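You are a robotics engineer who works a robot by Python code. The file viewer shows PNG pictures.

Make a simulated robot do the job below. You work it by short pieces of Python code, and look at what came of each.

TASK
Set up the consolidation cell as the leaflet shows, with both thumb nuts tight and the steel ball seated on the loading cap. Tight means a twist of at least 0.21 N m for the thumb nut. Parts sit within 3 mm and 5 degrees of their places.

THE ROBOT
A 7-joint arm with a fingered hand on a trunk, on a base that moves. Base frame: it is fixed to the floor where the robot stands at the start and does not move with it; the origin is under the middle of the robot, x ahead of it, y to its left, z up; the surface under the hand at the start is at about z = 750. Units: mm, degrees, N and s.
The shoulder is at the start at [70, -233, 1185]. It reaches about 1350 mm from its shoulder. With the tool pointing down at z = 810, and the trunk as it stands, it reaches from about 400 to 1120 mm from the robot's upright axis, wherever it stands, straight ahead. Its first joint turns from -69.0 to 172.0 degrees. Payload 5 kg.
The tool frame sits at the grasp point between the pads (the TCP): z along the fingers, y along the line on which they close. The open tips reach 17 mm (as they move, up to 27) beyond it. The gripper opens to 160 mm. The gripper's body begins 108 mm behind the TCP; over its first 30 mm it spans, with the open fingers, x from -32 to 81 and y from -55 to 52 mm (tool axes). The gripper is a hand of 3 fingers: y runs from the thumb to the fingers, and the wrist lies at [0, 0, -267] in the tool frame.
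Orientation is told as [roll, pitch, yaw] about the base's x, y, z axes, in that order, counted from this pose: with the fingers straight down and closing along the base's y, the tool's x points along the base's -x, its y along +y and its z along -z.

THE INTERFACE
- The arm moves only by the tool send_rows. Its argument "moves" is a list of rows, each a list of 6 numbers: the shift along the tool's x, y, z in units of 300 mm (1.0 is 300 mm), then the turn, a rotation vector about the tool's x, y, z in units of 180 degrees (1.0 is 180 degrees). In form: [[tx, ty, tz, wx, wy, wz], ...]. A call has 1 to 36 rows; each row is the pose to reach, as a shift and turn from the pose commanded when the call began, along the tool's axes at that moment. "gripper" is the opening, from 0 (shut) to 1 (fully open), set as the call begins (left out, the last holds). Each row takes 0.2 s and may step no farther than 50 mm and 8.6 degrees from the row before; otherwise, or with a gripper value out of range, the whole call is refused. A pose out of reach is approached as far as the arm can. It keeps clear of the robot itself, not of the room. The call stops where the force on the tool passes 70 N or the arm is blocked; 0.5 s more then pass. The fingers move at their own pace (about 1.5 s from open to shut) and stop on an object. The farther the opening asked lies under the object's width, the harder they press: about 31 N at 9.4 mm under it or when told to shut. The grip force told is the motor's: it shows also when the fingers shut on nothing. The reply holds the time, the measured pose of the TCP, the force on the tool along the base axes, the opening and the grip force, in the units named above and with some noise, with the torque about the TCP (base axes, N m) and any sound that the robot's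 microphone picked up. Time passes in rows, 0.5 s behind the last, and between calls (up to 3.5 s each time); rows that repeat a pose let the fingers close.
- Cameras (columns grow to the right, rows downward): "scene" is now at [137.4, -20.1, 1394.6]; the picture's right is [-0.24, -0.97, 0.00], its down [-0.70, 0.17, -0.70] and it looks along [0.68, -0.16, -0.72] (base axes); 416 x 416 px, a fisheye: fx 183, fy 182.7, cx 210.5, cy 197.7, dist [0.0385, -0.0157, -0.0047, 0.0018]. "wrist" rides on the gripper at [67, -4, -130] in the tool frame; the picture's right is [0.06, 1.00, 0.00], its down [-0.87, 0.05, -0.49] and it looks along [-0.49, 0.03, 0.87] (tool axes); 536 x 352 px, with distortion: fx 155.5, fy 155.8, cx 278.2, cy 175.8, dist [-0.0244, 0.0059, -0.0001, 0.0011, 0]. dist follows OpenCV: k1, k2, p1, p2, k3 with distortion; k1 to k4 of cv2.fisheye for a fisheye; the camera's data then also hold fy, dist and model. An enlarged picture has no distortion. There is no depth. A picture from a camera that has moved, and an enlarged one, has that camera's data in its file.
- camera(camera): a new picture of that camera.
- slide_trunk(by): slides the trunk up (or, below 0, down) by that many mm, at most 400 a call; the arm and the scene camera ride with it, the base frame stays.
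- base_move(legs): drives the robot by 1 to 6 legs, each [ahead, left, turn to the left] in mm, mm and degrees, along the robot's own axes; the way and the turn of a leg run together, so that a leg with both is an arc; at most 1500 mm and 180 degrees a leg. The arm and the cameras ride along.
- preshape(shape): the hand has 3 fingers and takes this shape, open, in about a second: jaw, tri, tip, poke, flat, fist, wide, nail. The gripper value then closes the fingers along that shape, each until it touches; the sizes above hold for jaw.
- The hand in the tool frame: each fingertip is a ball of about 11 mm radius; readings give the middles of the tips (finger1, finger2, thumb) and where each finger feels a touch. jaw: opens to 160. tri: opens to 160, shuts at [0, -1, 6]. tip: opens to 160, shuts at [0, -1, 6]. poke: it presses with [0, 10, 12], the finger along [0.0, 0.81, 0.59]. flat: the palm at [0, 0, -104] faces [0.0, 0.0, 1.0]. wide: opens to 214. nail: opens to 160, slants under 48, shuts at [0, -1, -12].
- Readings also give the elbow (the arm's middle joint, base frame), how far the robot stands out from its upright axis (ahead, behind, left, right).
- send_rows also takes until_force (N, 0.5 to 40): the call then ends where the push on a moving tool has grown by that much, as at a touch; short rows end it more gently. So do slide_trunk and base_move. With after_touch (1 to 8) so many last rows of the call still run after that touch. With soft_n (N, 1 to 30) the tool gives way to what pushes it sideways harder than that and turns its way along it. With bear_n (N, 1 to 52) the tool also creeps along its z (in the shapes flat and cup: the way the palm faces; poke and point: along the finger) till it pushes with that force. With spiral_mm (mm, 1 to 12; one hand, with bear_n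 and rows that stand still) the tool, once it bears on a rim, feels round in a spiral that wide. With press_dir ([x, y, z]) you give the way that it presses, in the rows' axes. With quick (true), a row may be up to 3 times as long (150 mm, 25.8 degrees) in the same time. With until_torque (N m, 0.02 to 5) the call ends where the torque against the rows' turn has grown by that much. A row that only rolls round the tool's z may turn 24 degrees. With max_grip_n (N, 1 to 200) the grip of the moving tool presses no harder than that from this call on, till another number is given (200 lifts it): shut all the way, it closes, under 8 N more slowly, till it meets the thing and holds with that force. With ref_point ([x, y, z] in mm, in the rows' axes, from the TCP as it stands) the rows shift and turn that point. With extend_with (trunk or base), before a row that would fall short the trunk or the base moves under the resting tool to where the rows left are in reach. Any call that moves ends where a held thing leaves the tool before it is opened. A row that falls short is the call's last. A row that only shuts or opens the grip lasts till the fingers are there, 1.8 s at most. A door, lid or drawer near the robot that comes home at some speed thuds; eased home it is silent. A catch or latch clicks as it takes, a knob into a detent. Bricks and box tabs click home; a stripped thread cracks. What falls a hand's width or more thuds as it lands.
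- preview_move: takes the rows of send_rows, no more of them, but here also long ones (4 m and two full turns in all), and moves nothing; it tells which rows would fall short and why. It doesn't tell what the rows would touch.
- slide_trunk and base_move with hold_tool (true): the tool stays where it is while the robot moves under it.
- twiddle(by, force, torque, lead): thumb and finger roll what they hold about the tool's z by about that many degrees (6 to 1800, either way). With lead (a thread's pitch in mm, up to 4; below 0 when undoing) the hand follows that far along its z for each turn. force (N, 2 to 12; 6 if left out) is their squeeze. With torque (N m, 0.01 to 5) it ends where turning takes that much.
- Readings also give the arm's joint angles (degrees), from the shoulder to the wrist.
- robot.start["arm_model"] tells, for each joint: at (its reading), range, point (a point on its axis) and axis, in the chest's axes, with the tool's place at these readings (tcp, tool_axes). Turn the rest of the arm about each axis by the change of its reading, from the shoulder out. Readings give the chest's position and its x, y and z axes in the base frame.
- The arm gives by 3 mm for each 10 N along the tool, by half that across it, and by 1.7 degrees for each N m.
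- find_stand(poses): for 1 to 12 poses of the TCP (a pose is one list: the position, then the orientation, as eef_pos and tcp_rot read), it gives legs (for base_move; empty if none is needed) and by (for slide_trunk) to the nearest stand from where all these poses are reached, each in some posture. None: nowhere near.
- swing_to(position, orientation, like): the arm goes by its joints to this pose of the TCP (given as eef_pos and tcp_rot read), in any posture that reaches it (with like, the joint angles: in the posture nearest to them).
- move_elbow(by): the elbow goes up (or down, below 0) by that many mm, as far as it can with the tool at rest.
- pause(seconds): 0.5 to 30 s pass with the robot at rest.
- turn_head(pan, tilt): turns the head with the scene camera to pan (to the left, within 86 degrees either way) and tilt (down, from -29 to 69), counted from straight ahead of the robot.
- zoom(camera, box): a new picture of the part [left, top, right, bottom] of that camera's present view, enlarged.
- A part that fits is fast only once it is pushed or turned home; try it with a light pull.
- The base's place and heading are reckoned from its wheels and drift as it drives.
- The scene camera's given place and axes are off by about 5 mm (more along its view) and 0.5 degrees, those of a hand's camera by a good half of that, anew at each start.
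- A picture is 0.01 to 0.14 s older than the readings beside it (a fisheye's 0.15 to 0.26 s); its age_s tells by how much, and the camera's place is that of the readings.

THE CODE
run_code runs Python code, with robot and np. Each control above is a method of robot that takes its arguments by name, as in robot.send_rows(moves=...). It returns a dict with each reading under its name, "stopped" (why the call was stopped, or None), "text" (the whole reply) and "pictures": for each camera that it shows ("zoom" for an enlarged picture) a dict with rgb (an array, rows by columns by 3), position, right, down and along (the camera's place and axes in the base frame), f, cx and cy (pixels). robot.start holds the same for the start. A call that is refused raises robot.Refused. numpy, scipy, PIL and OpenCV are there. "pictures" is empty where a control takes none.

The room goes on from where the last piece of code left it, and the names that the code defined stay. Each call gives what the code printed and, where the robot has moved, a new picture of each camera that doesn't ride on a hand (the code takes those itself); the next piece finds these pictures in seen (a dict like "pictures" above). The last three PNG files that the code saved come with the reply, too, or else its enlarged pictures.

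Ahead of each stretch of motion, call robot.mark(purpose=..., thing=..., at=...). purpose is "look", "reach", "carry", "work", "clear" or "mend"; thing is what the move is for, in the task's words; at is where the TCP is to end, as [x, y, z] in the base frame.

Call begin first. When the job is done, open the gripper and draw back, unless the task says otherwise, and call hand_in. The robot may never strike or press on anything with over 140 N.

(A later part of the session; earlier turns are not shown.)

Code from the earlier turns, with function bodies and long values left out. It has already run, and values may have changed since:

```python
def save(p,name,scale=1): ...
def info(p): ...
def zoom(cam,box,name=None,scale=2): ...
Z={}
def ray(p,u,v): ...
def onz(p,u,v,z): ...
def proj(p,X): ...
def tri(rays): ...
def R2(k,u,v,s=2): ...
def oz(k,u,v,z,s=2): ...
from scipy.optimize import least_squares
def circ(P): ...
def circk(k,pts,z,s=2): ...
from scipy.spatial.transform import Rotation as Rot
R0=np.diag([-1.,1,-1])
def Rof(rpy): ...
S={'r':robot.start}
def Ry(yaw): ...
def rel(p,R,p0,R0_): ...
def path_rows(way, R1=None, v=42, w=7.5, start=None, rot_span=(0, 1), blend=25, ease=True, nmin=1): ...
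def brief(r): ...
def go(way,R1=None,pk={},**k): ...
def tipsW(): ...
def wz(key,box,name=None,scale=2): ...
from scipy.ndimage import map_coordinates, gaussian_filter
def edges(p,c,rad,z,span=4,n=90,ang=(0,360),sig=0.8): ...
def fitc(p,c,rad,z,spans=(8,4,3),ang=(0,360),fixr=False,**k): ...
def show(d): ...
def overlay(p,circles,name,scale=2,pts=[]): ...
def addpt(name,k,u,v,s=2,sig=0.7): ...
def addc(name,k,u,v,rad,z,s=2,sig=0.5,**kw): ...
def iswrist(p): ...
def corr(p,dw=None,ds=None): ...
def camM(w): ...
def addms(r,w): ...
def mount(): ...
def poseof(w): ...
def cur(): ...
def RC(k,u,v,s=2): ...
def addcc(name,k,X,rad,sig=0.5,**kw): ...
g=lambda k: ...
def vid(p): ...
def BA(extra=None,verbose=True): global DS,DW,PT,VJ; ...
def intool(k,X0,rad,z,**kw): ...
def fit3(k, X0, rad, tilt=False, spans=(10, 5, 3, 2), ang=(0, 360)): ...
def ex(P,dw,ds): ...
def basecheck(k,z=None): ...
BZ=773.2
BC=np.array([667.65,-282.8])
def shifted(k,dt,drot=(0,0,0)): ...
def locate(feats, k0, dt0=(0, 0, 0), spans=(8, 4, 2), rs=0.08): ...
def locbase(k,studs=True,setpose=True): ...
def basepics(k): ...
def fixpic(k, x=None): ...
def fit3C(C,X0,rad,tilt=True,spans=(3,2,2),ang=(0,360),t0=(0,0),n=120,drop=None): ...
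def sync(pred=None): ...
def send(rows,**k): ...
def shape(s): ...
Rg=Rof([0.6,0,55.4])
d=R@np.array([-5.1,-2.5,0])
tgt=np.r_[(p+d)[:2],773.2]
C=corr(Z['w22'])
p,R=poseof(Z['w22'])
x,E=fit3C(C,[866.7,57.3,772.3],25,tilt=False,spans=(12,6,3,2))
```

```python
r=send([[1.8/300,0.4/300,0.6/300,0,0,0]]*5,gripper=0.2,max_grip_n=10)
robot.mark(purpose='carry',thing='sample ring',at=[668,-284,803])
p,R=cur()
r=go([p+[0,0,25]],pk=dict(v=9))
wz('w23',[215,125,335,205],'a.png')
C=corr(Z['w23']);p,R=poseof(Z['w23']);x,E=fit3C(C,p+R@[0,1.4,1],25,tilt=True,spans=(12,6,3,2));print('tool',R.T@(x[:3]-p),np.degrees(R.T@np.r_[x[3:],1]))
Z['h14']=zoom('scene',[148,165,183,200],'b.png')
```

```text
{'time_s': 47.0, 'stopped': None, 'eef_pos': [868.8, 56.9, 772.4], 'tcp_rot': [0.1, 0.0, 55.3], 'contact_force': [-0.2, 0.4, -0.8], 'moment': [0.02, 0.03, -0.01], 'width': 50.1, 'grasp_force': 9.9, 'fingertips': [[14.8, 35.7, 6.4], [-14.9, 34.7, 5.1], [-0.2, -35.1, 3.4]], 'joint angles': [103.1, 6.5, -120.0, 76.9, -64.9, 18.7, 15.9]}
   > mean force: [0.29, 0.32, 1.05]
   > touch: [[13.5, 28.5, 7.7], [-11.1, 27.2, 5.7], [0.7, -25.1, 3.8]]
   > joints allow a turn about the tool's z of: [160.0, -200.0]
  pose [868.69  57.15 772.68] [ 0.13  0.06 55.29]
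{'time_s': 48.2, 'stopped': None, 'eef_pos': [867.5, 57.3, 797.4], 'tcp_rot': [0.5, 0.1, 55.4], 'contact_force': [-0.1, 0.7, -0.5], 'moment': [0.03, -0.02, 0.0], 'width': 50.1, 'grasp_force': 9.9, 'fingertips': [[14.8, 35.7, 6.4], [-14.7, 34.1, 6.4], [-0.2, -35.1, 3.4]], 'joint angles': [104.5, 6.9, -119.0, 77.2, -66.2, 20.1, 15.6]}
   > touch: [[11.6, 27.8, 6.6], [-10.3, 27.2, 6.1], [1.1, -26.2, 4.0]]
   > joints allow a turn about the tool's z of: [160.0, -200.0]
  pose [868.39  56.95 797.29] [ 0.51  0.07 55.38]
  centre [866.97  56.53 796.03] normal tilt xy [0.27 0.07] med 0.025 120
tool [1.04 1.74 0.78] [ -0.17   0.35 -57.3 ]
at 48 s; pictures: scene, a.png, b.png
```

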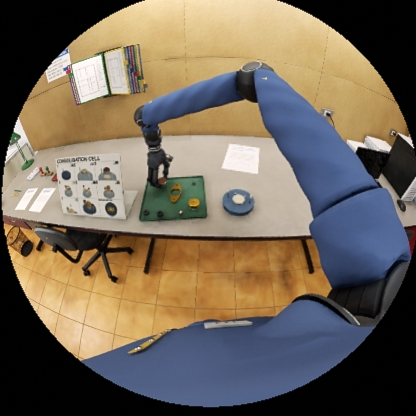

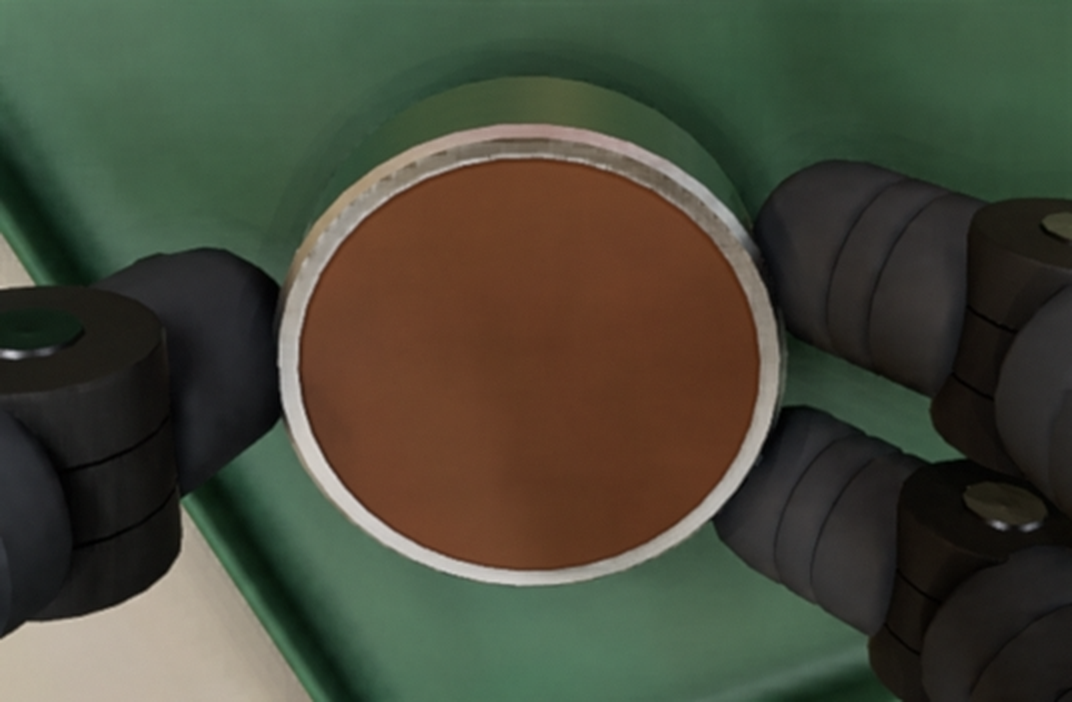

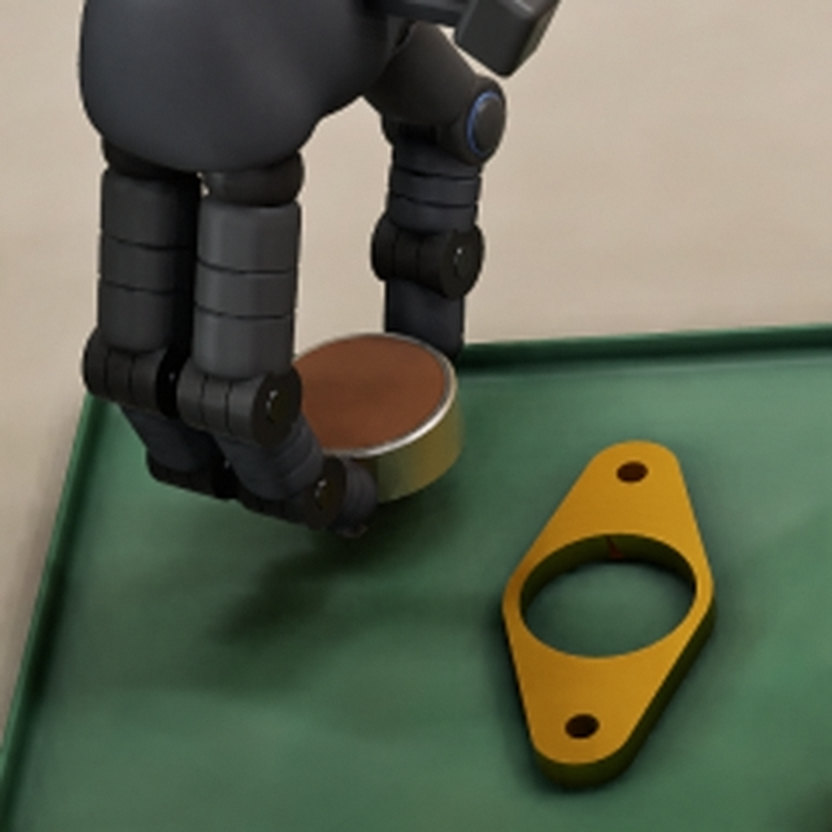

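```python
offR=np.array([1.0,1.7,0.8]);Rg=Rof([0.3,0,55.4]);tgt=np.r_[BC,815.5]-Rg@np.r_[offR[:2],0]
p,R=cur()
r=go([[p[0]-15,p[1]-25,835],[tgt[0]+45,tgt[1]+80,866],[tgt[0],tgt[1],866],tgt],Rg,pk=dict(v=32,blend=28))
basepics('w24');p,R=locbase('w24',studs=False)
wz('w24s',[215,115,335,205]);C=fixpic('w24s')
x,E=fit3C(C,p+R@offR,25,spans=(6,3,2,2))
print('tool',R.T@(x[:3]-p),'rel base',x[:2]-BC,'tool axes',R.T@np.r_[x[:2]-BC,0])
overlay(C,[(BC,28.1,x[2]-19.5),(BC,25,x[2])],'a.png',pts=[PT['pin'+k] for k in 'ABCD'])
Z['h15']=zoom('scene',[216,178,260,222],'b.png')
```

```text
{'time_s': 52.3, 'stopped': None, 'eef_pos': [669.5, -284.9, 813.8], 'tcp_rot': [0.3, -0.2, 55.3], 'contact_force': [0.3, 0.0, -1.9], 'moment': [-0.01, 0.0, -0.02], 'width': 49.6, 'grasp_force': 9.6, 'fingertips': [[14.8, 35.7, 6.4], [-14.7, 34.1, 6.4], [-0.2, -35.1, 3.4]], 'joint angles': [115.5, 46.0, -126.0, 117.8, -66.9, 7.5, 12.6]}
   > touch: [[11.8, 28.2, 5.9], [-10.4, 27.0, 5.5], [0.2, -25.4, 3.6]]
   > joints allow a turn about the tool's z of: [160.0, -180.0]
  pose [ 669.45 -284.09  814.46] [ 0.22 -0.22 55.31]
 locate dt [ 1.32 -0.52 -0.63] drot [ 0.1   0.19 -0.13] TCP [ 670.25 -284.8   813.44] [ 0.35 -0.22 55.19] [(149, 0.08)]
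 locate dt [ 1.35 -0.53 -0.63] drot [ 0.1   0.2  -0.13] TCP [ 670.26 -284.8   813.44] [ 0.36 -0.22 55.19] [(149, 0.08)]
  centre [ 668.35 -284.71  812.56] normal tilt xy [-0.12  0.01] med 0.011 120
tool [1.02 1.62 0.89] rel base [ 0.7  -1.91] tool axes [ 1.17 -1.67 -0.01]
at 52 s; pictures: scene, a.png, b.png
```

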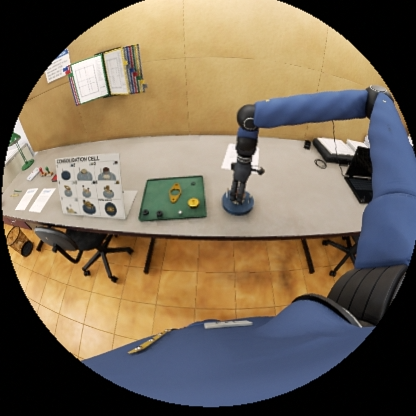

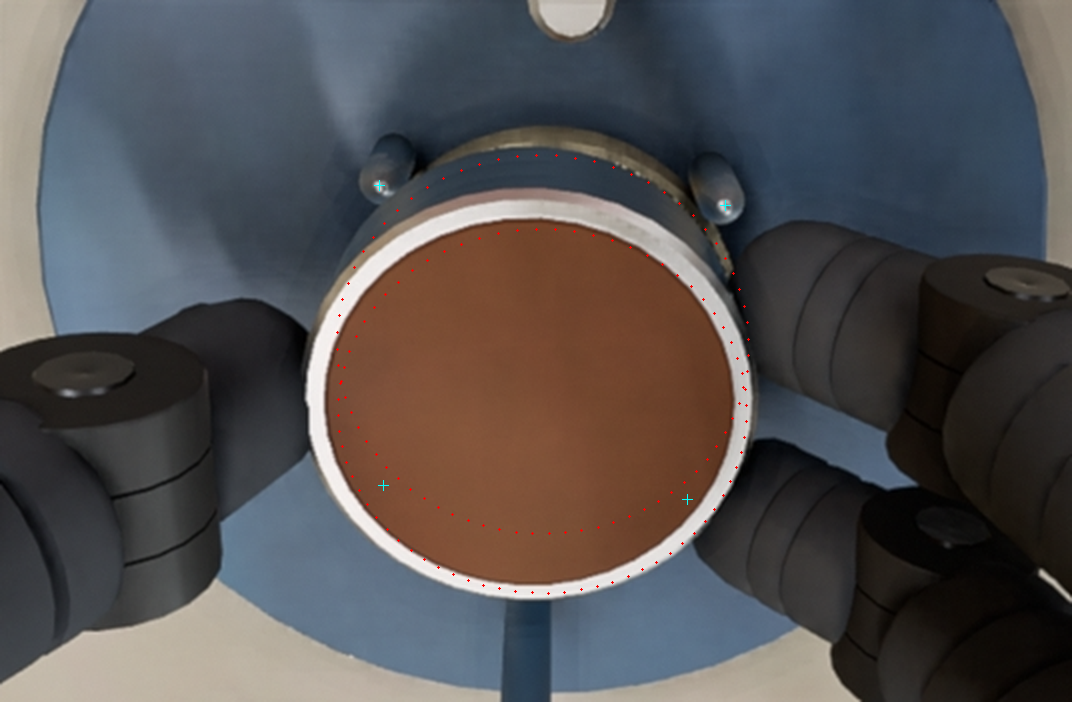

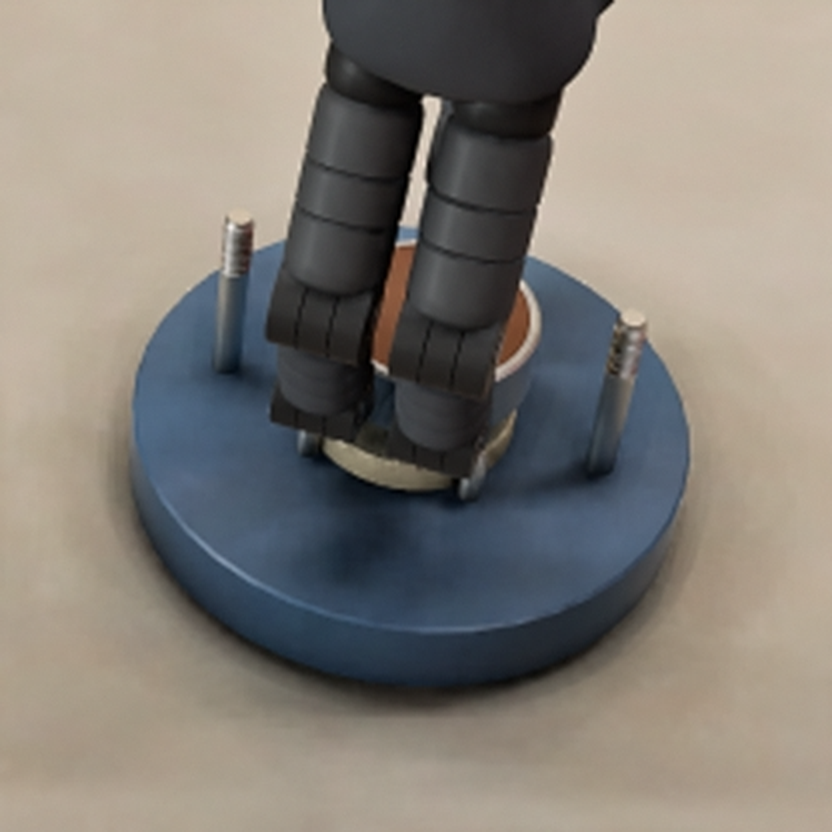

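```python
p,R=cur();d=np.r_[BC-x[:2],0]*0.9
r=go([p+d+[0,0,-1],[p[0]+d[0],p[1]+d[1],798]],None,pk=dict(v=2.0,ease=False,blend=0.5),until_force=3)
basepics('w25');p,R=locbase('w25',studs=False)
wz('w25s',[215,115,335,205]);C=fixpic('w25s')
x,E=fit3C(C,p+R@offR,25,spans=(6,3,2,2))
print('tool',R.T@(x[:3]-p),'rel base',x[:2]-BC,'tool axes',R.T@np.r_[x[:2]-BC,0])
overlay(C,[(BC,28.1,x[2]-19.5),(BC,25,x[2])],'a.png',pts=[PT['pin'+k] for k in 'ABCD'])
Z['h15']=zoom('scene',[216,178,260,222],'b.png')
```

```text
{'time_s': 54.3, 'stopped': "stopped in row 7: the force on the tool changed by as much as was asked; the commanded pose now lies on the row's line, as far along as the tool got", 'eef_pos': [669.4, -282.5, 804.5], 'tcp_rot': [0.3, -0.3, 55.3], 'contact_force': [0.0, 0.9, -1.8], 'moment': [0.03, -0.01, 0.02], 'width': 49.6, 'grasp_force': 9.9, 'fingertips': [[15.6, 34.8, 5.4], [-14.7, 34.1, 6.4], [-0.2, -35.1, 3.4]], 'joint angles': [114.6, 45.9, -125.9, 117.7, -66.5, 6.8, 12.6]}
   > touch: [[12.2, 28.2, 6.8], [-10.9, 26.5, 5.7], [1.7, -26.4, 4.3]]
   > joints allow a turn about the tool's z of: [160.0, -180.0]
   > stopped in row 7: the force on the tool changed by as much as was asked; the commanded pose now lies on the row's line, as far along as the tool got
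  pose [ 669.66 -282.8   804.37] [ 0.26 -0.25 55.3 ]
 locate dt [0.17 0.36 0.44] drot [0.03 0.18 0.02] TCP [ 669.68 -282.66  804.62] [ 0.38 -0.13 55.32] [(161, 0.08)]
 locate dt [0.15 0.34 0.43] drot [0.04 0.17 0.02] TCP [ 669.67 -282.66  804.61] [ 0.38 -0.14 55.33] [(161, 0.08)]
  centre [ 667.89 -282.61  803.74] normal tilt xy [ 0.02 -0.14] med 0.056 120
tool [0.98 1.48 0.88] rel base [0.24 0.19] tool axes [-0.29 -0.09  0.  ]
at 54 s; pictures: scene, a.png, b.png
```

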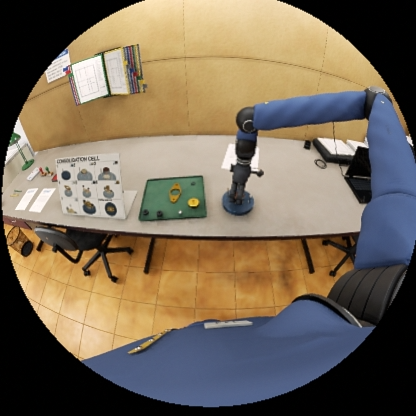

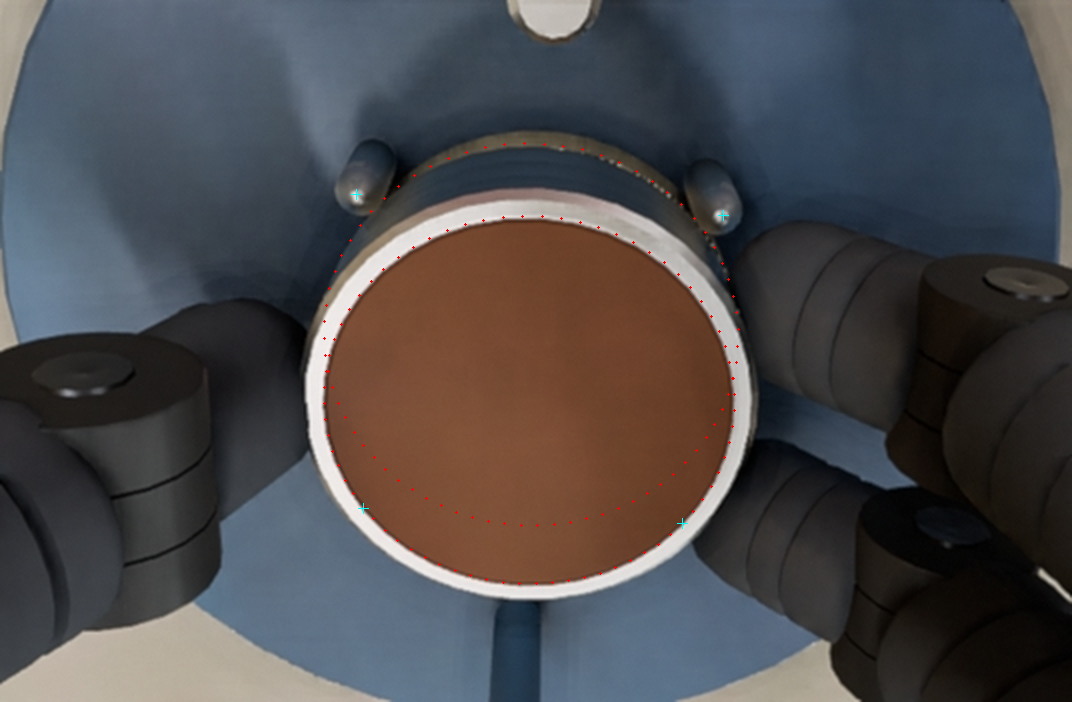

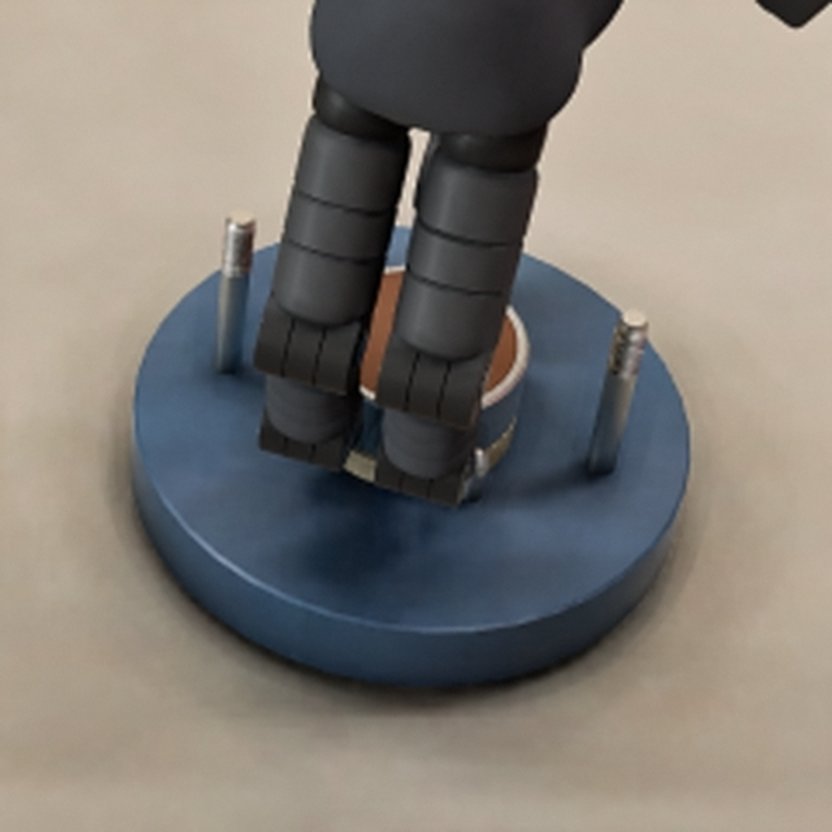

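```python
robot.mark(purpose='clear',thing='sample ring',at=[670,-283,866])
p,R=cur()
r=send([[0]*6],gripper=0.42)
r=go([[p[0],p[1],866]],None,pk=dict(v=25))
basepics('w26');locbase('w26',studs=False)
wz('w26s',[232,110,322,180]);C=fixpic('w26s')
x,E=fit3C(C,np.r_[BC,803.5],25,spans=(5,3,2,2));RING=x.copy()
save(Z['w26s'],'a.png',2)
Z['h16']=zoom('scene',[218,180,258,220],'b.png')
```

```text
{'time_s': 55.4, 'stopped': None, 'eef_pos': [669.0, -282.1, 804.6], 'tcp_rot': [0.3, -0.2, 55.3], 'contact_force': [-0.4, 0.8, 0.4], 'moment': [-0.01, 0.02, -0.01], 'width': 66.6, 'grasp_force': 0.1, 'fingertips': [[15.4, 42.4, 6.5], [-15.1, 43.2, 6.1], [-0.7, -44.9, 5.0]], 'joint angles': [114.5, 45.8, -125.9, 117.8, -66.5, 6.7, 12.8]}
   > mean force: [-0.22, -0.13, -0.03]
   > joints allow a turn about the tool's z of: [160.0, -180.0]
  pose [ 669.15 -282.09  804.69] [ 0.3  -0.25 55.31]
{'time_s': 56.6, 'stopped': None, 'eef_pos': [669.3, -280.8, 866.8], 'tcp_rot': [0.3, -0.3, 55.3], 'contact_force': [0.1, 0.3, 0.2], 'moment': [-0.01, -0.01, -0.03], 'width': 67.0, 'grasp_force': 0.1, 'fingertips': [[15.0, 44.1, 6.5], [-15.0, 44.0, 6.0], [-0.7, -44.9, 5.0]], 'joint angles': [119.3, 46.4, -124.2, 118.6, -69.9, 11.5, 13.1]}
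   > joints allow a turn about the tool's z of: [160.0, -180.0]
  pose [ 669.52 -281.53  866.34] [ 0.27 -0.32 55.35]
 locate dt [-0.48 -2.29 -1.58] drot [ 0.44  0.04 -0.12] TCP [ 669.13 -282.52  865.06] [ 0.52 -0.68 55.28] [(143, 0.12)]
 locate dt [-0.45 -2.25 -1.57] drot [ 0.43  0.05 -0.13] TCP [ 669.14 -282.5   865.07] [ 0.53 -0.67 55.27] [(143, 0.12)]
  centre [ 667.73 -282.82  802.81] normal tilt xy [ 0.07 -0.62] med 0.047 120
at 57 s; pictures: scene, a.png, b.png
```

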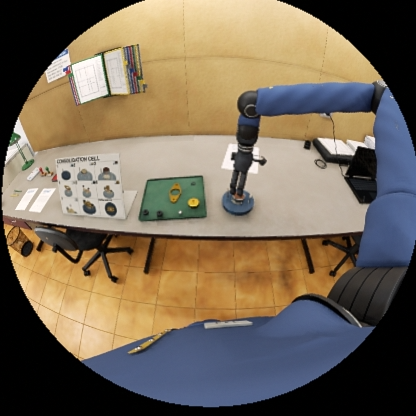

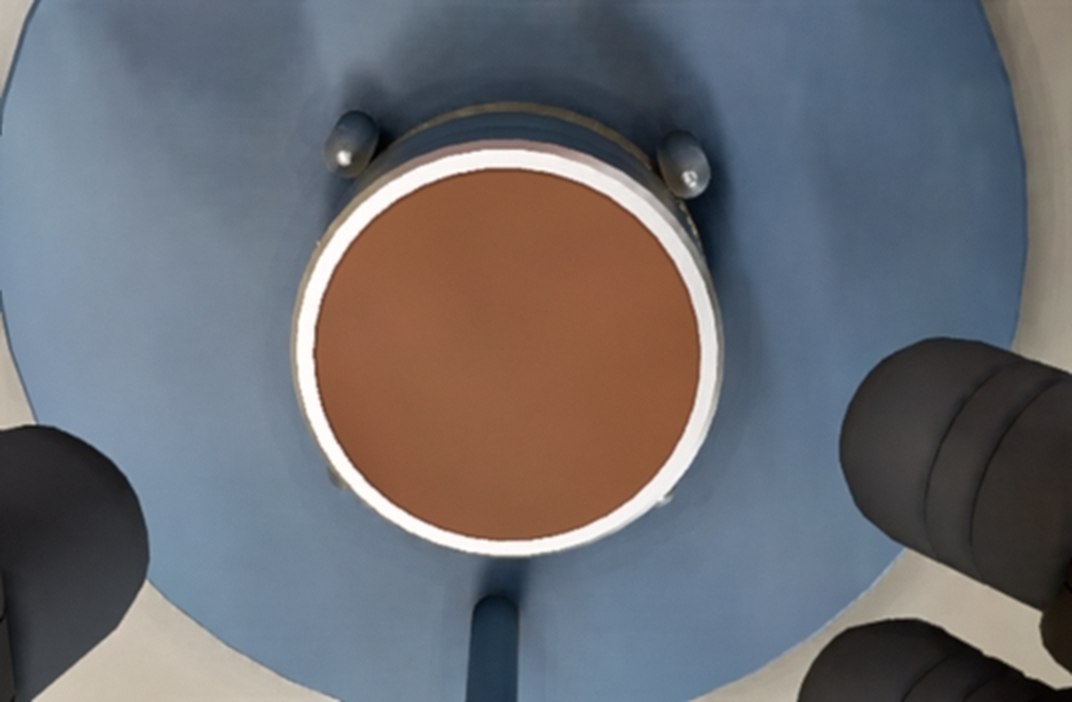

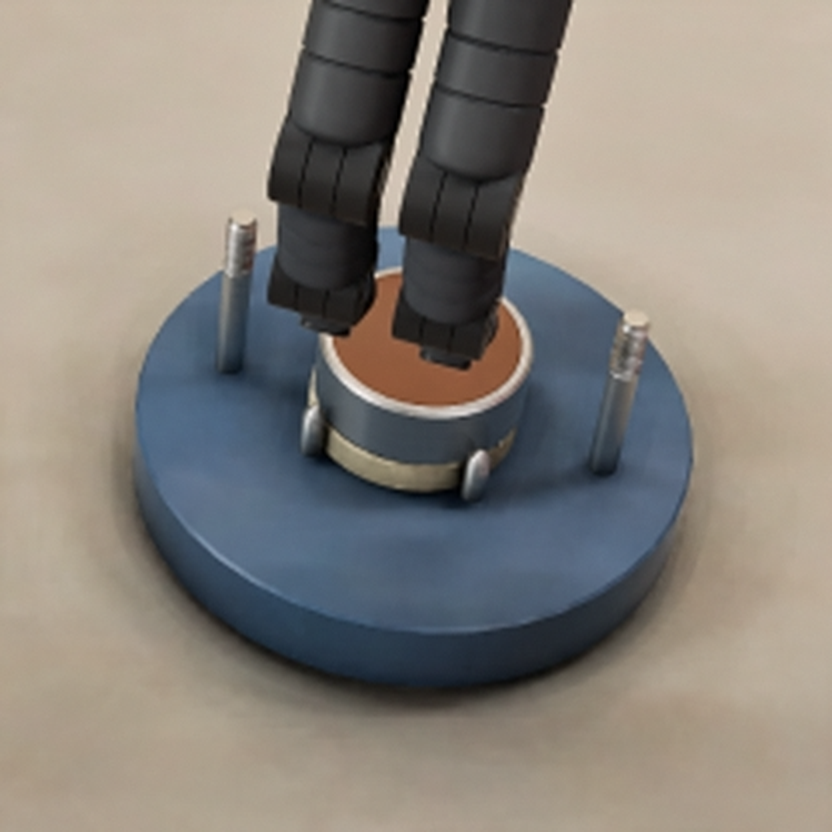

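```python
PC=PT['bore'][:2].copy();pa=float(np.degrees(np.arctan2(*(PT['hF']-PT['hN'])[[1,0]])));print(PC,pa)
Rg=Rof([0.5,0,pa]);tgt=np.r_[PC,777]-1.0*Rg[:,1]
robot.mark(purpose='reach',thing='clamp plate',at=[float(tgt[0]),float(tgt[1]),760])
shape('nail')
r=go([[tgt[0]-25,tgt[1]-55,852],[tgt[0],tgt[1],815],tgt],Rg,pk=dict(blend=35,v=36,rot_span=(0.05,0.85)),gripper=0.362,max_grip_n=6)
wz('w27',[190,85,360,235],'a.png')
```

```text
[801.8  -3.4] -13.710848650344646
{'time_s': 57.5, 'stopped': None, 'eef_pos': [669.2, -281.2, 865.7], 'tcp_rot': [0.3, -0.2, 55.3], 'contact_force': [0.4, 0.1, 0.5], 'moment': [0.0, 0.02, -0.01], 'width': 159.0, 'grasp_force': 0.0, 'fingertips': [[14.9, 87.6, 7.0], [-15.6, 90.0, 6.8], [0.4, -90.0, 6.0]], 'joint angles': [119.3, 46.3, -124.2, 118.6, -69.9, 11.6, 13.1]}
  pose [ 669.4  -281.66  865.47] [ 0.3  -0.24 55.35]
{'time_s': 60.9, 'stopped': None, 'eef_pos': [801.8, -4.5, 777.6], 'tcp_rot': [0.2, 0.0, -13.4], 'contact_force': [0.0, -0.4, 0.0], 'moment': [-0.02, 0.0, -0.02], 'width': 57.8, 'grasp_force': 0.1, 'fingertips': [[14.7, 39.0, -4.3], [-14.4, 39.0, -4.4], [-0.1, -41.5, -4.9]], 'joint angles': [101.9, 17.0, -113.4, 91.7, -69.5, 10.4, 87.6]}
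   > joints allow a turn about the tool's z of: [90.0, -270.0]
  pose [801.33  -3.95 777.23] [  0.26   0.02 -13.31]
at 61 s; pictures: scene, a.png
```

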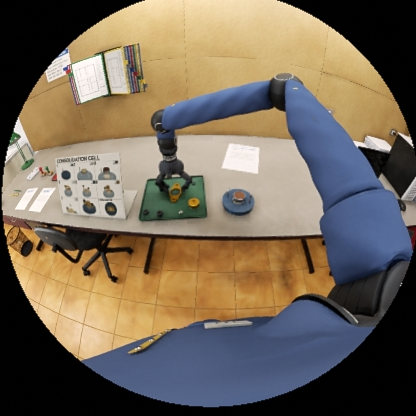

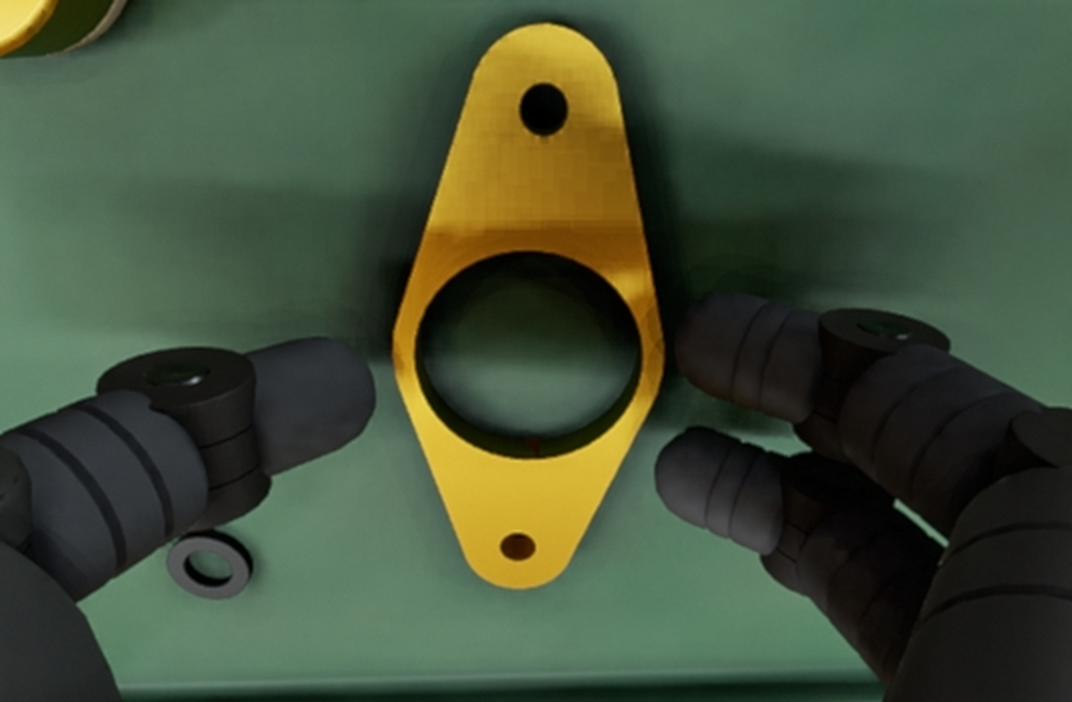

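```python
def edges3(C,X,nn,rad,sp,n,ang=(0,360)):
    e1=np.cross([0,1,0],nn);e1/=np.linalg.norm(e1);e2=np.cross(nn,e1)
    a=np.radians(np.linspace(ang[0],ang[1],n,endpoint=False))
    Q=proj(C,X+rad*(np.outer(np.cos(a),e1)+np.outer(np.sin(a),e2)));Q2=proj(C,X+rad*(np.outer(np.cos(a+.01),e1)+np.outer(np.sin(a+.01),e2)))
    im=gaussian_filter(np.asarray(C['rgb']).astype(float),(.7,.7,0));E=[]
    for q,q2 in zip(Q,Q2):
        tq=q2-q;m=np.array([tq[1],-tq[0]])/np.linalg.norm(tq);t=np.arange(-sp,sp+.01,.25);P=q+t[:,None]*m
        if P.min()<1 or P[:,0].max()>im.shape[1]-2 or P[:,1].max()>im.shape[0]-2: continue
        v=np.stack([map_coordinates(im[...,k],[P[:,1],P[:,0]],order=1) for k in range(3)],1);g=np.linalg.norm(v[4:]-v[:-4],axis=1);i=g.argmax()
        if 0<i<len(g)-1:
            wg=np.clip(g-0.7*g[i],0,None)*(np.abs(np.arange(len(g))-i)<7);E.append(q+(wg*t[2:-2]).sum()/wg.sum()*m)
    return np.array(E).reshape(-1,2)
RB=25.45;RH=4.55
def fitplate(Cs,x0,spans=(8,4,2,2),flat=False):
    # Cs: pictures for (bore, hole at -axis, hole at +axis); x = centre, roll, pitch, yaw (deg)
    x=np.array(x0,float)
    def geo(x):
        Rp=Rot.from_euler('xyz',x[3:],degrees=True).as_matrix();return [(x[:3],RB,100),(x[:3]-52.2*Rp[:,0],RH,40),(x[:3]+52.2*Rp[:,0],RH,40)],Rp[:,2]
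    for sp in spans:
        g,nn=geo(x);EE=[edges3(C,X,nn,rad,sp,n) for C,(X,rad,n) in zip(Cs,g)]
        def res(x,split=False):
            g,nn=geo(x);out=[]
            for C,(X,rad,n),E in zip(Cs,g,EE):
                D=C['along']+np.outer((E[:,0]-C['cx'])/C['f'],C['right'])+np.outer((E[:,1]-C['cy'])/C['f'],C['down']);O=C['position']
                P=O+D*(((X-O)@nn)/(D@nn))[:,None];out.append(np.linalg.norm(P-X,axis=1)-rad)
            return out if split else np.concatenate(out+[x[3:5]*(3 if flat else 0.01)])
        x=least_squares(res,x,loss='cauchy',f_scale=0.15).x
    print('  plate',x,[(len(o),float(np.median(o).round(2)),float(np.median(np.abs(o)).round(2))) for o in res(x,True) if len(o)]);return x
def platetool(x,pose):
    p,R=pose;Rp=Rot.from_euler('xyz',x[3:],degrees=True).as_matrix();t=R.T@(x[:3]-p)
    print('  in tool',t,'axis',np.degrees(R.T@Rp[:,0])[1:],'side',np.degrees(R.T@Rp[:,1])[2]);return t
wz('w27z',[225,85,325,220])
C=corr(Z['w27z']);x=fitplate([C]*3,[*PC,761.4,0,0,pa],flat=True);t=platetool(x,poseof(Z['w27z']))
x=fitplate([C]*3,x);t=platetool(x,poseof(Z['w27z']))
C=corr(Z['w27']);ax=np.array([np.cos(np.radians(x[5])),np.sin(np.radians(x[5]))])
overlay(C,[(x[:2],30.2,x[2]),(x[:2],RB,x[2]),(x[:2],RB,x[2]-9),(x[:2]+52.2*ax,14.4,x[2]),(x[:2]-52.2*ax,14.4,x[2])],'a.png',scale=3)
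```

```text
plate [800.28  -2.44 761.07   0.    -0.27 -13.67] [(100, -0.05, 0.06), (40, 0.01, 0.05), (40, -0.05, 0.05)]
  in tool [ 0.44  0.34 16.03] axis [-0.45 -0.31] side 0.32144630170073707
  plate [800.29  -2.44 761.03   0.02  -0.31 -13.67] [(100, -0.05, 0.05), (40, 0.01, 0.05), (40, -0.05, 0.05)]
  in tool [ 0.43  0.34 16.07] axis [-0.45 -0.36] side 0.3047515382486654
at 61 s; pictures: a.png
```

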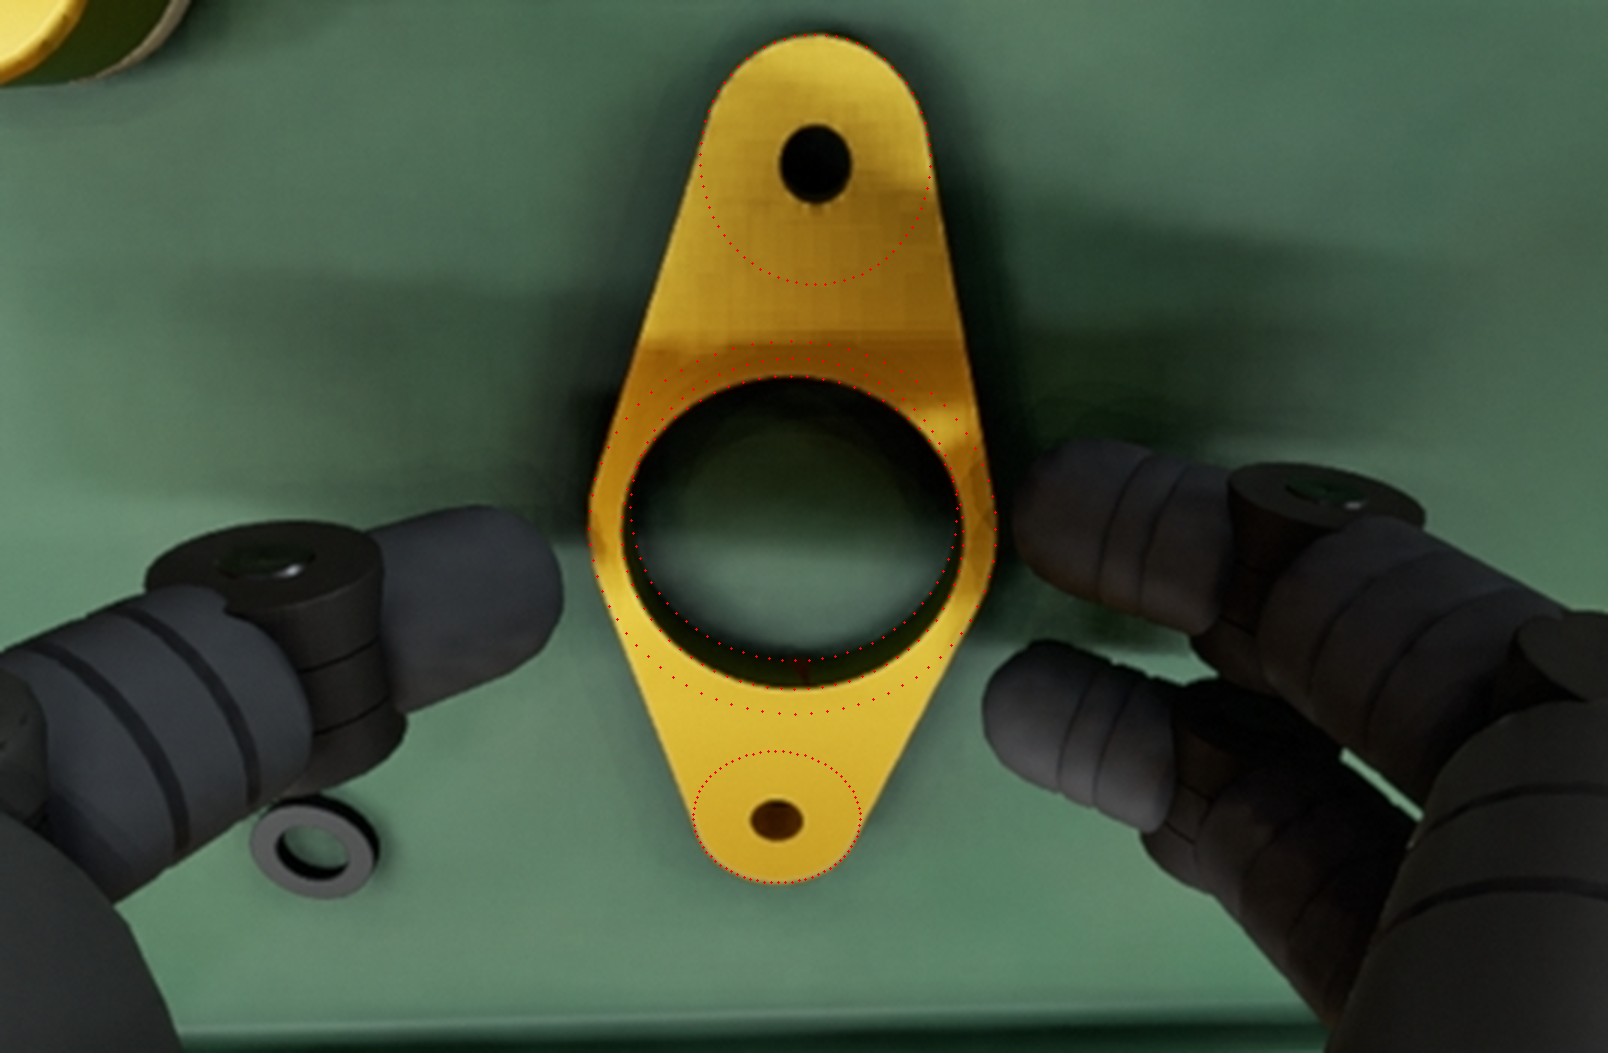

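```python
p,R=cur()
r=go([[p[0],p[1],756]],None,pk=dict(v=3,ease=False),until_force=3)
wz('w28z',[215,85,335,235]);C=corr(Z['w28z']);x=fitplate([C]*3,x,flat=True,spans=(10,5,2,2));t=platetool(x,poseof(Z['w28z']))
if r['stopped'] and abs(t[0])<2.5 and abs(t[1])<2.5 and t[2]<3:
    r=send([[0,0,2.5/300,0,0,0]]+[[0,0,3.2/300,0,0,0]]*4,gripper=0.2,max_grip_n=6)
    r=send([[0]*6]*4,bear_n=4)
wz('w29z',[200,85,350,235],'a.png');C=corr(Z['w29z']);x=fitplate([C]*3,x,spans=(10,5,2,2));t=platetool(x,poseof(Z['w29z']))
```

```text
{'time_s': 62.9, 'stopped': "stopped in row 8: the force on the tool changed by as much as was asked; the commanded pose now lies on the row's line, as far along as the tool got", 'eef_pos': [801.7, -4.8, 762.3], 'tcp_rot': [0.2, -0.1, -13.4], 'contact_force': [0.1, 0.0, 0.1], 'moment': [0.03, 0.03, -0.01], 'width': 57.8, 'grasp_force': 0.0, 'fingertips': [[14.7, 39.0, -4.3], [-14.4, 39.0, -4.4], [-0.1, -41.5, -4.9]], 'joint angles': [101.4, 16.8, -114.4, 91.5, -68.4, 10.0, 87.6]}
   > joints allow a turn about the tool's z of: [90.0, -270.0]
   > stopped in row 8: the force on the tool changed by as much as was asked; the commanded pose now lies on the row's line, as far along as the tool got
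  pose [801.3   -4.69 762.64] [  0.23  -0.03 -13.34]
  plate [800.21  -3.49 760.75  -0.    -0.22 -13.77] [(100, -0.05, 0.05), (40, 0.01, 0.05), (40, -0.04, 0.04)]
  in tool [0.93 0.9  2.23] axis [-0.48 -0.26] side 0.2622796926162723
{'time_s': 64.2, 'stopped': None, 'eef_pos': [801.7, -4.3, 760.6], 'tcp_rot': [0.2, -0.1, -13.4], 'contact_force': [0.1, 0.3, 2.1], 'moment': [-0.05, -0.01, -0.02], 'width': 52.0, 'grasp_force': 5.0, 'fingertips': [[15.1, 35.2, -9.3], [-14.9, 34.8, -9.1], [-0.4, -37.4, -8.0]], 'joint angles': [101.2, 16.7, -114.4, 91.3, -68.4, 9.8, 87.6]}
   > mean force: [-0.11, -0.46, 4.71]
   > touch: [[13.2, 28.8, -3.3], [-13.0, 28.0, -2.6], [0.9, -29.0, -3.7]]
   > joints allow a turn about the tool's z of: [90.0, -270.0]
  pose [801.28  -3.69 760.14] [  0.26  -0.07 -13.33]
{'time_s': 65.4, 'stopped': None, 'eef_pos': [801.7, -4.5, 760.1], 'tcp_rot': [0.2, -0.1, -13.4], 'contact_force': [-0.3, -0.1, 3.6], 'moment': [0.0, 0.01, -0.04], 'width': 51.4, 'grasp_force': 5.1, 'fingertips': [[14.9, 35.9, -9.3], [-15.2, 35.1, -10.1], [0.2, -38.4, -9.0]], 'joint angles': [101.1, 16.7, -114.4, 91.3, -68.3, 9.8, 87.5]}
   > mean force: [-0.46, -0.35, 3.38]
   > touch: [[12.5, 29.0, -4.1], [-13.0, 28.0, -3.9], [0.6, -29.7, -4.1]]
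   > joints allow a turn about the tool's z of: [90.0, -270.0]
  pose [801.29  -3.45 760.04] [  0.29  -0.07 -13.33]
  plate [800.33  -1.65 760.76   0.06  -0.26 -13.75] [(100, -0.04, 0.05), (40, 0.01, 0.03), (40, -0.06, 0.06)]
  in tool [ 0.71  0.62 -0.77] axis [-0.48 -0.23] side 0.3197006690395591
at 65 s; pictures: scene, a.png
```

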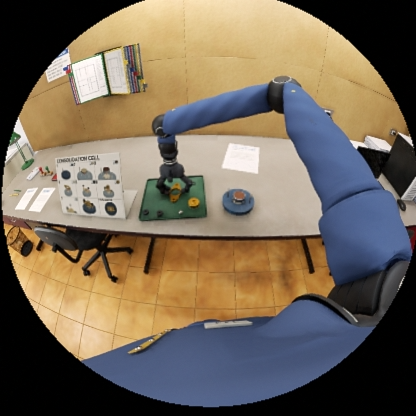

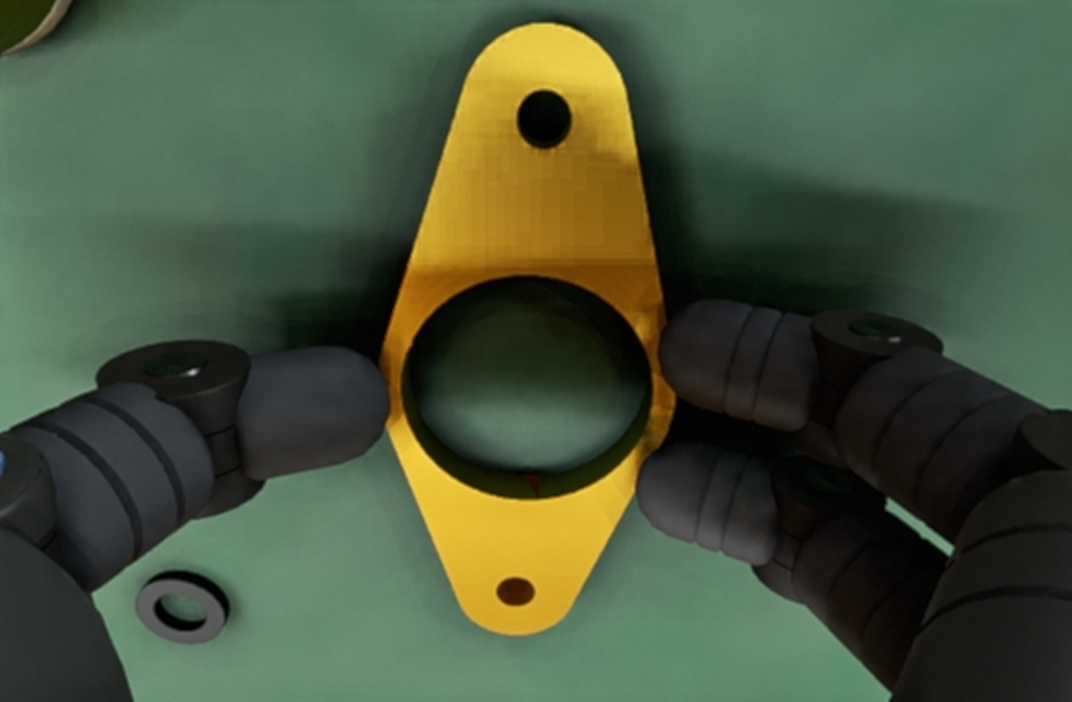

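```python
robot.mark(purpose='carry',thing='clamp plate',at=[668,-283,812])
p,R=cur()
r=go([p+[0,0,14]],pk=dict(v=5))
wz('w30z',[200,85,350,235],'a.png');C=corr(Z['w30z']);p,R=poseof(Z['w30z']);x=fitplate([C]*3,[*x[:2],x[2]+5,*x[3:]],spans=(12,6,3,2));t=platetool(x,(p,R))
Z['h17']=zoom('scene',[158,172,194,208],'b.png')
```

```text
{'time_s': 66.6, 'stopped': 'stopped in row 4: the held thing left the tool; the commanded pose is now the measured one', 'eef_pos': [801.0, -5.2, 769.2], 'tcp_rot': [0.2, -0.1, -13.4], 'contact_force': [-0.4, -0.2, 0.3], 'moment': [-0.01, -0.03, -0.05], 'width': 38.8, 'grasp_force': 5.8, 'fingertips': [[15.0, 27.9, -13.0], [-15.2, 27.2, -12.8], [0.0, -29.7, -13.6]], 'joint angles': [101.6, 16.9, -113.9, 91.5, -68.9, 10.1, 87.6]}
   > joints allow a turn about the tool's z of: [90.0, -270.0]
   > stopped in row 4: the held thing left the tool; the commanded pose is now the measured one
  pose [801.27  -5.12 768.96] [  0.22  -0.08 -13.39]
  plate [800.97  -4.42 760.44   0.02  -0.28 -13.84] [(87, -0.06, 0.06), (40, 0.0, 0.04), (40, -0.07, 0.07)]
  in tool [0.71 0.43 8.28] axis [-0.47 -0.21] side 0.2324014256704441
at 67 s; pictures: scene, a.png, b.png
```

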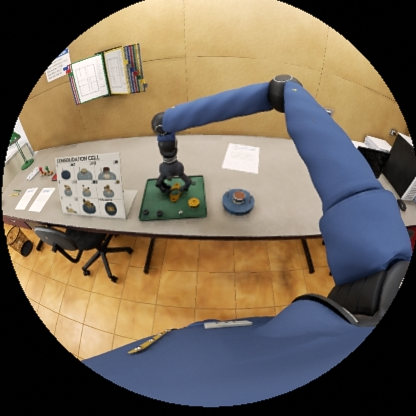

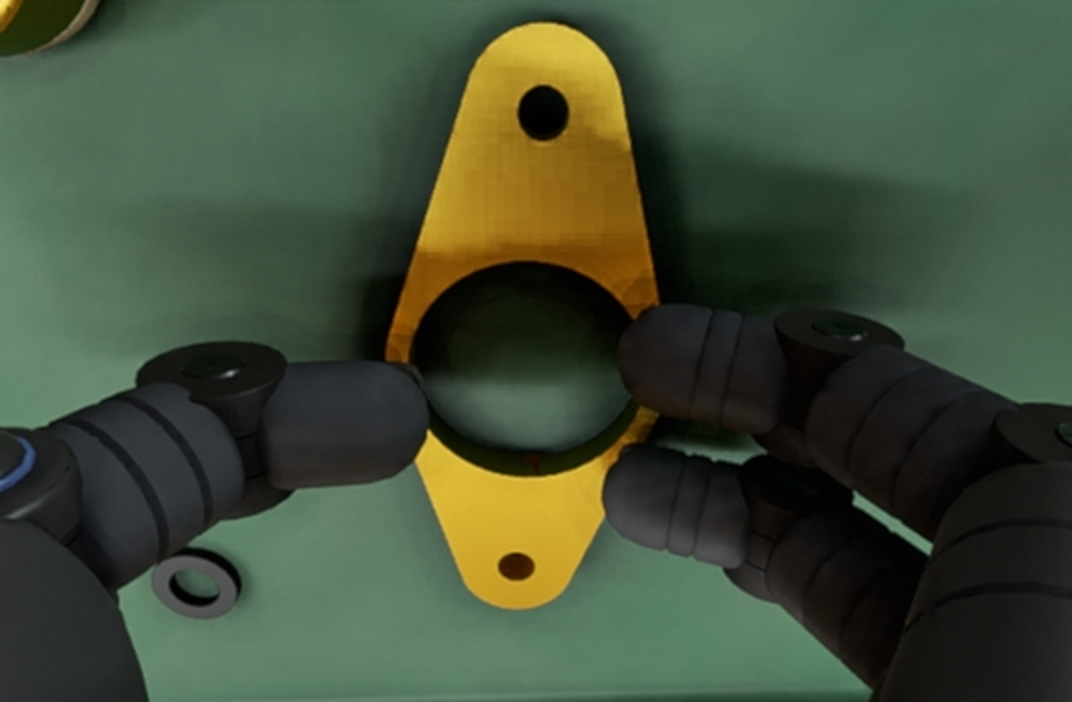

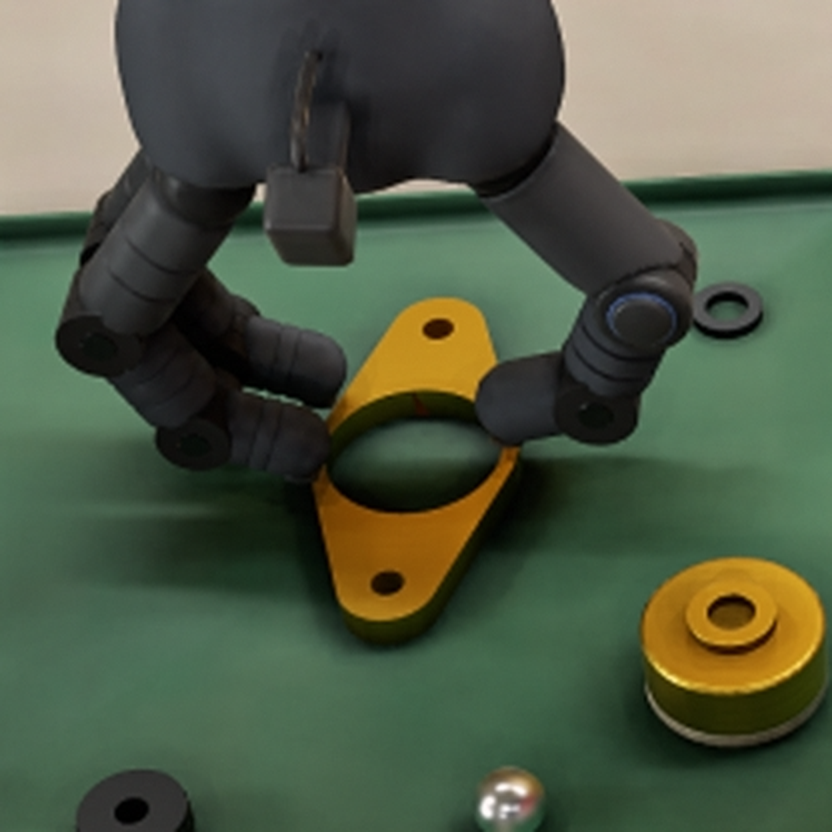

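```python
robot.mark(purpose='mend',thing='clamp plate',at=[801,-4.3,760.5])
r=send([[0.5/300,0,0,0,0,0]],gripper=0.362)
p,R=cur()
r=go([[p[0],p[1],758]],None,pk=dict(v=3,ease=False),until_force=2.5)
r=send([[0,0,2.5/300,0,0,0]]+[[0,0,3.2/300,0,0,0]]*4,gripper=0.0,max_grip_n=18)
wz('w31z',[200,85,350,235],'a.png');C=corr(Z['w31z']);x=fitplate([C]*3,x,spans=(10,5,2,2));t=platetool(x,poseof(Z['w31z']))
Z['h17']=zoom('scene',[160,178,190,208],'b.png')
```

```text
{'time_s': 67.7, 'stopped': None, 'eef_pos': [800.8, -5.5, 769.5], 'tcp_rot': [0.2, -0.1, -13.4], 'contact_force': [0.0, 0.3, -0.1], 'moment': [0.02, -0.01, 0.01], 'width': 57.1, 'grasp_force': 0.1, 'fingertips': [[15.1, 38.9, -3.6], [-14.6, 38.8, -4.1], [0.3, -41.3, -5.9]], 'joint angles': [101.6, 16.9, -113.9, 91.6, -69.0, 10.1, 87.6]}
   > joints allow a turn about the tool's z of: [90.0, -270.0]
  pose [801.03  -5.16 769.03] [  0.22  -0.08 -13.38]
{'time_s': 69.1, 'stopped': "stopped in row 4: the force on the tool changed by as much as was asked; the commanded pose now lies on the row's line, as far along as the tool got", 'eef_pos': [801.4, -5.4, 762.5], 'tcp_rot': [0.2, -0.1, -13.4], 'contact_force': [0.3, 0.5, 0.7], 'moment': [-0.03, 0.01, 0.02], 'width': 57.4, 'grasp_force': 0.0, 'fingertips': [[15.1, 38.9, -3.6], [-14.6, 38.8, -4.1], [0.3, -41.3, -5.9]], 'joint angles': [101.1, 16.8, -113.9, 91.5, -68.8, 9.7, 87.6]}
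   > touch: [-, -, [2.0, -39.0, 8.5]]
   > joints allow a turn about the tool's z of: [90.0, -270.0]
   > stopped in row 4: the force on the tool changed by as much as was asked; the commanded pose now lies on the row's line, as far along as the tool got
  pose [800.42  -4.47 762.72] [  0.24  -0.09 -13.35]
{'time_s': 70.5, 'stopped': None, 'eef_pos': [802.4, -3.2, 759.8], 'tcp_rot': [0.4, -0.2, -13.3], 'contact_force': [0.6, -0.5, 1.5], 'moment': [0.11, 0.0, 0.04], 'width': 49.4, 'grasp_force': 10.8, 'fingertips': [[14.9, 35.0, -10.9], [-15.1, 33.9, -10.9], [-0.3, -37.8, -8.9]], 'joint angles': [100.8, 16.9, -113.9, 91.4, -68.6, 9.5, 87.5]}
   > mean force: [0.35, -0.31, 1.9]
   > touch: [[11.2, 27.7, -2.1], [-9.9, 27.8, -1.6], [0.7, -30.0, -5.3]]
   > joints allow a turn about the tool's z of: [90.0, -270.0]
  pose [801.03  -3.69 759.48] [  0.42  -0.16 -13.26]
  plate [800.05  -3.34 760.6   -0.03  -0.31 -13.69] [(100, -0.05, 0.05), (40, 0.0, 0.03), (40, -0.05, 0.05)]
  in tool [ 0.21  0.02 -1.49] axis [-0.47 -0.19] side 0.47098922342625643
at 70 s; pictures: scene, a.png, b.png
```

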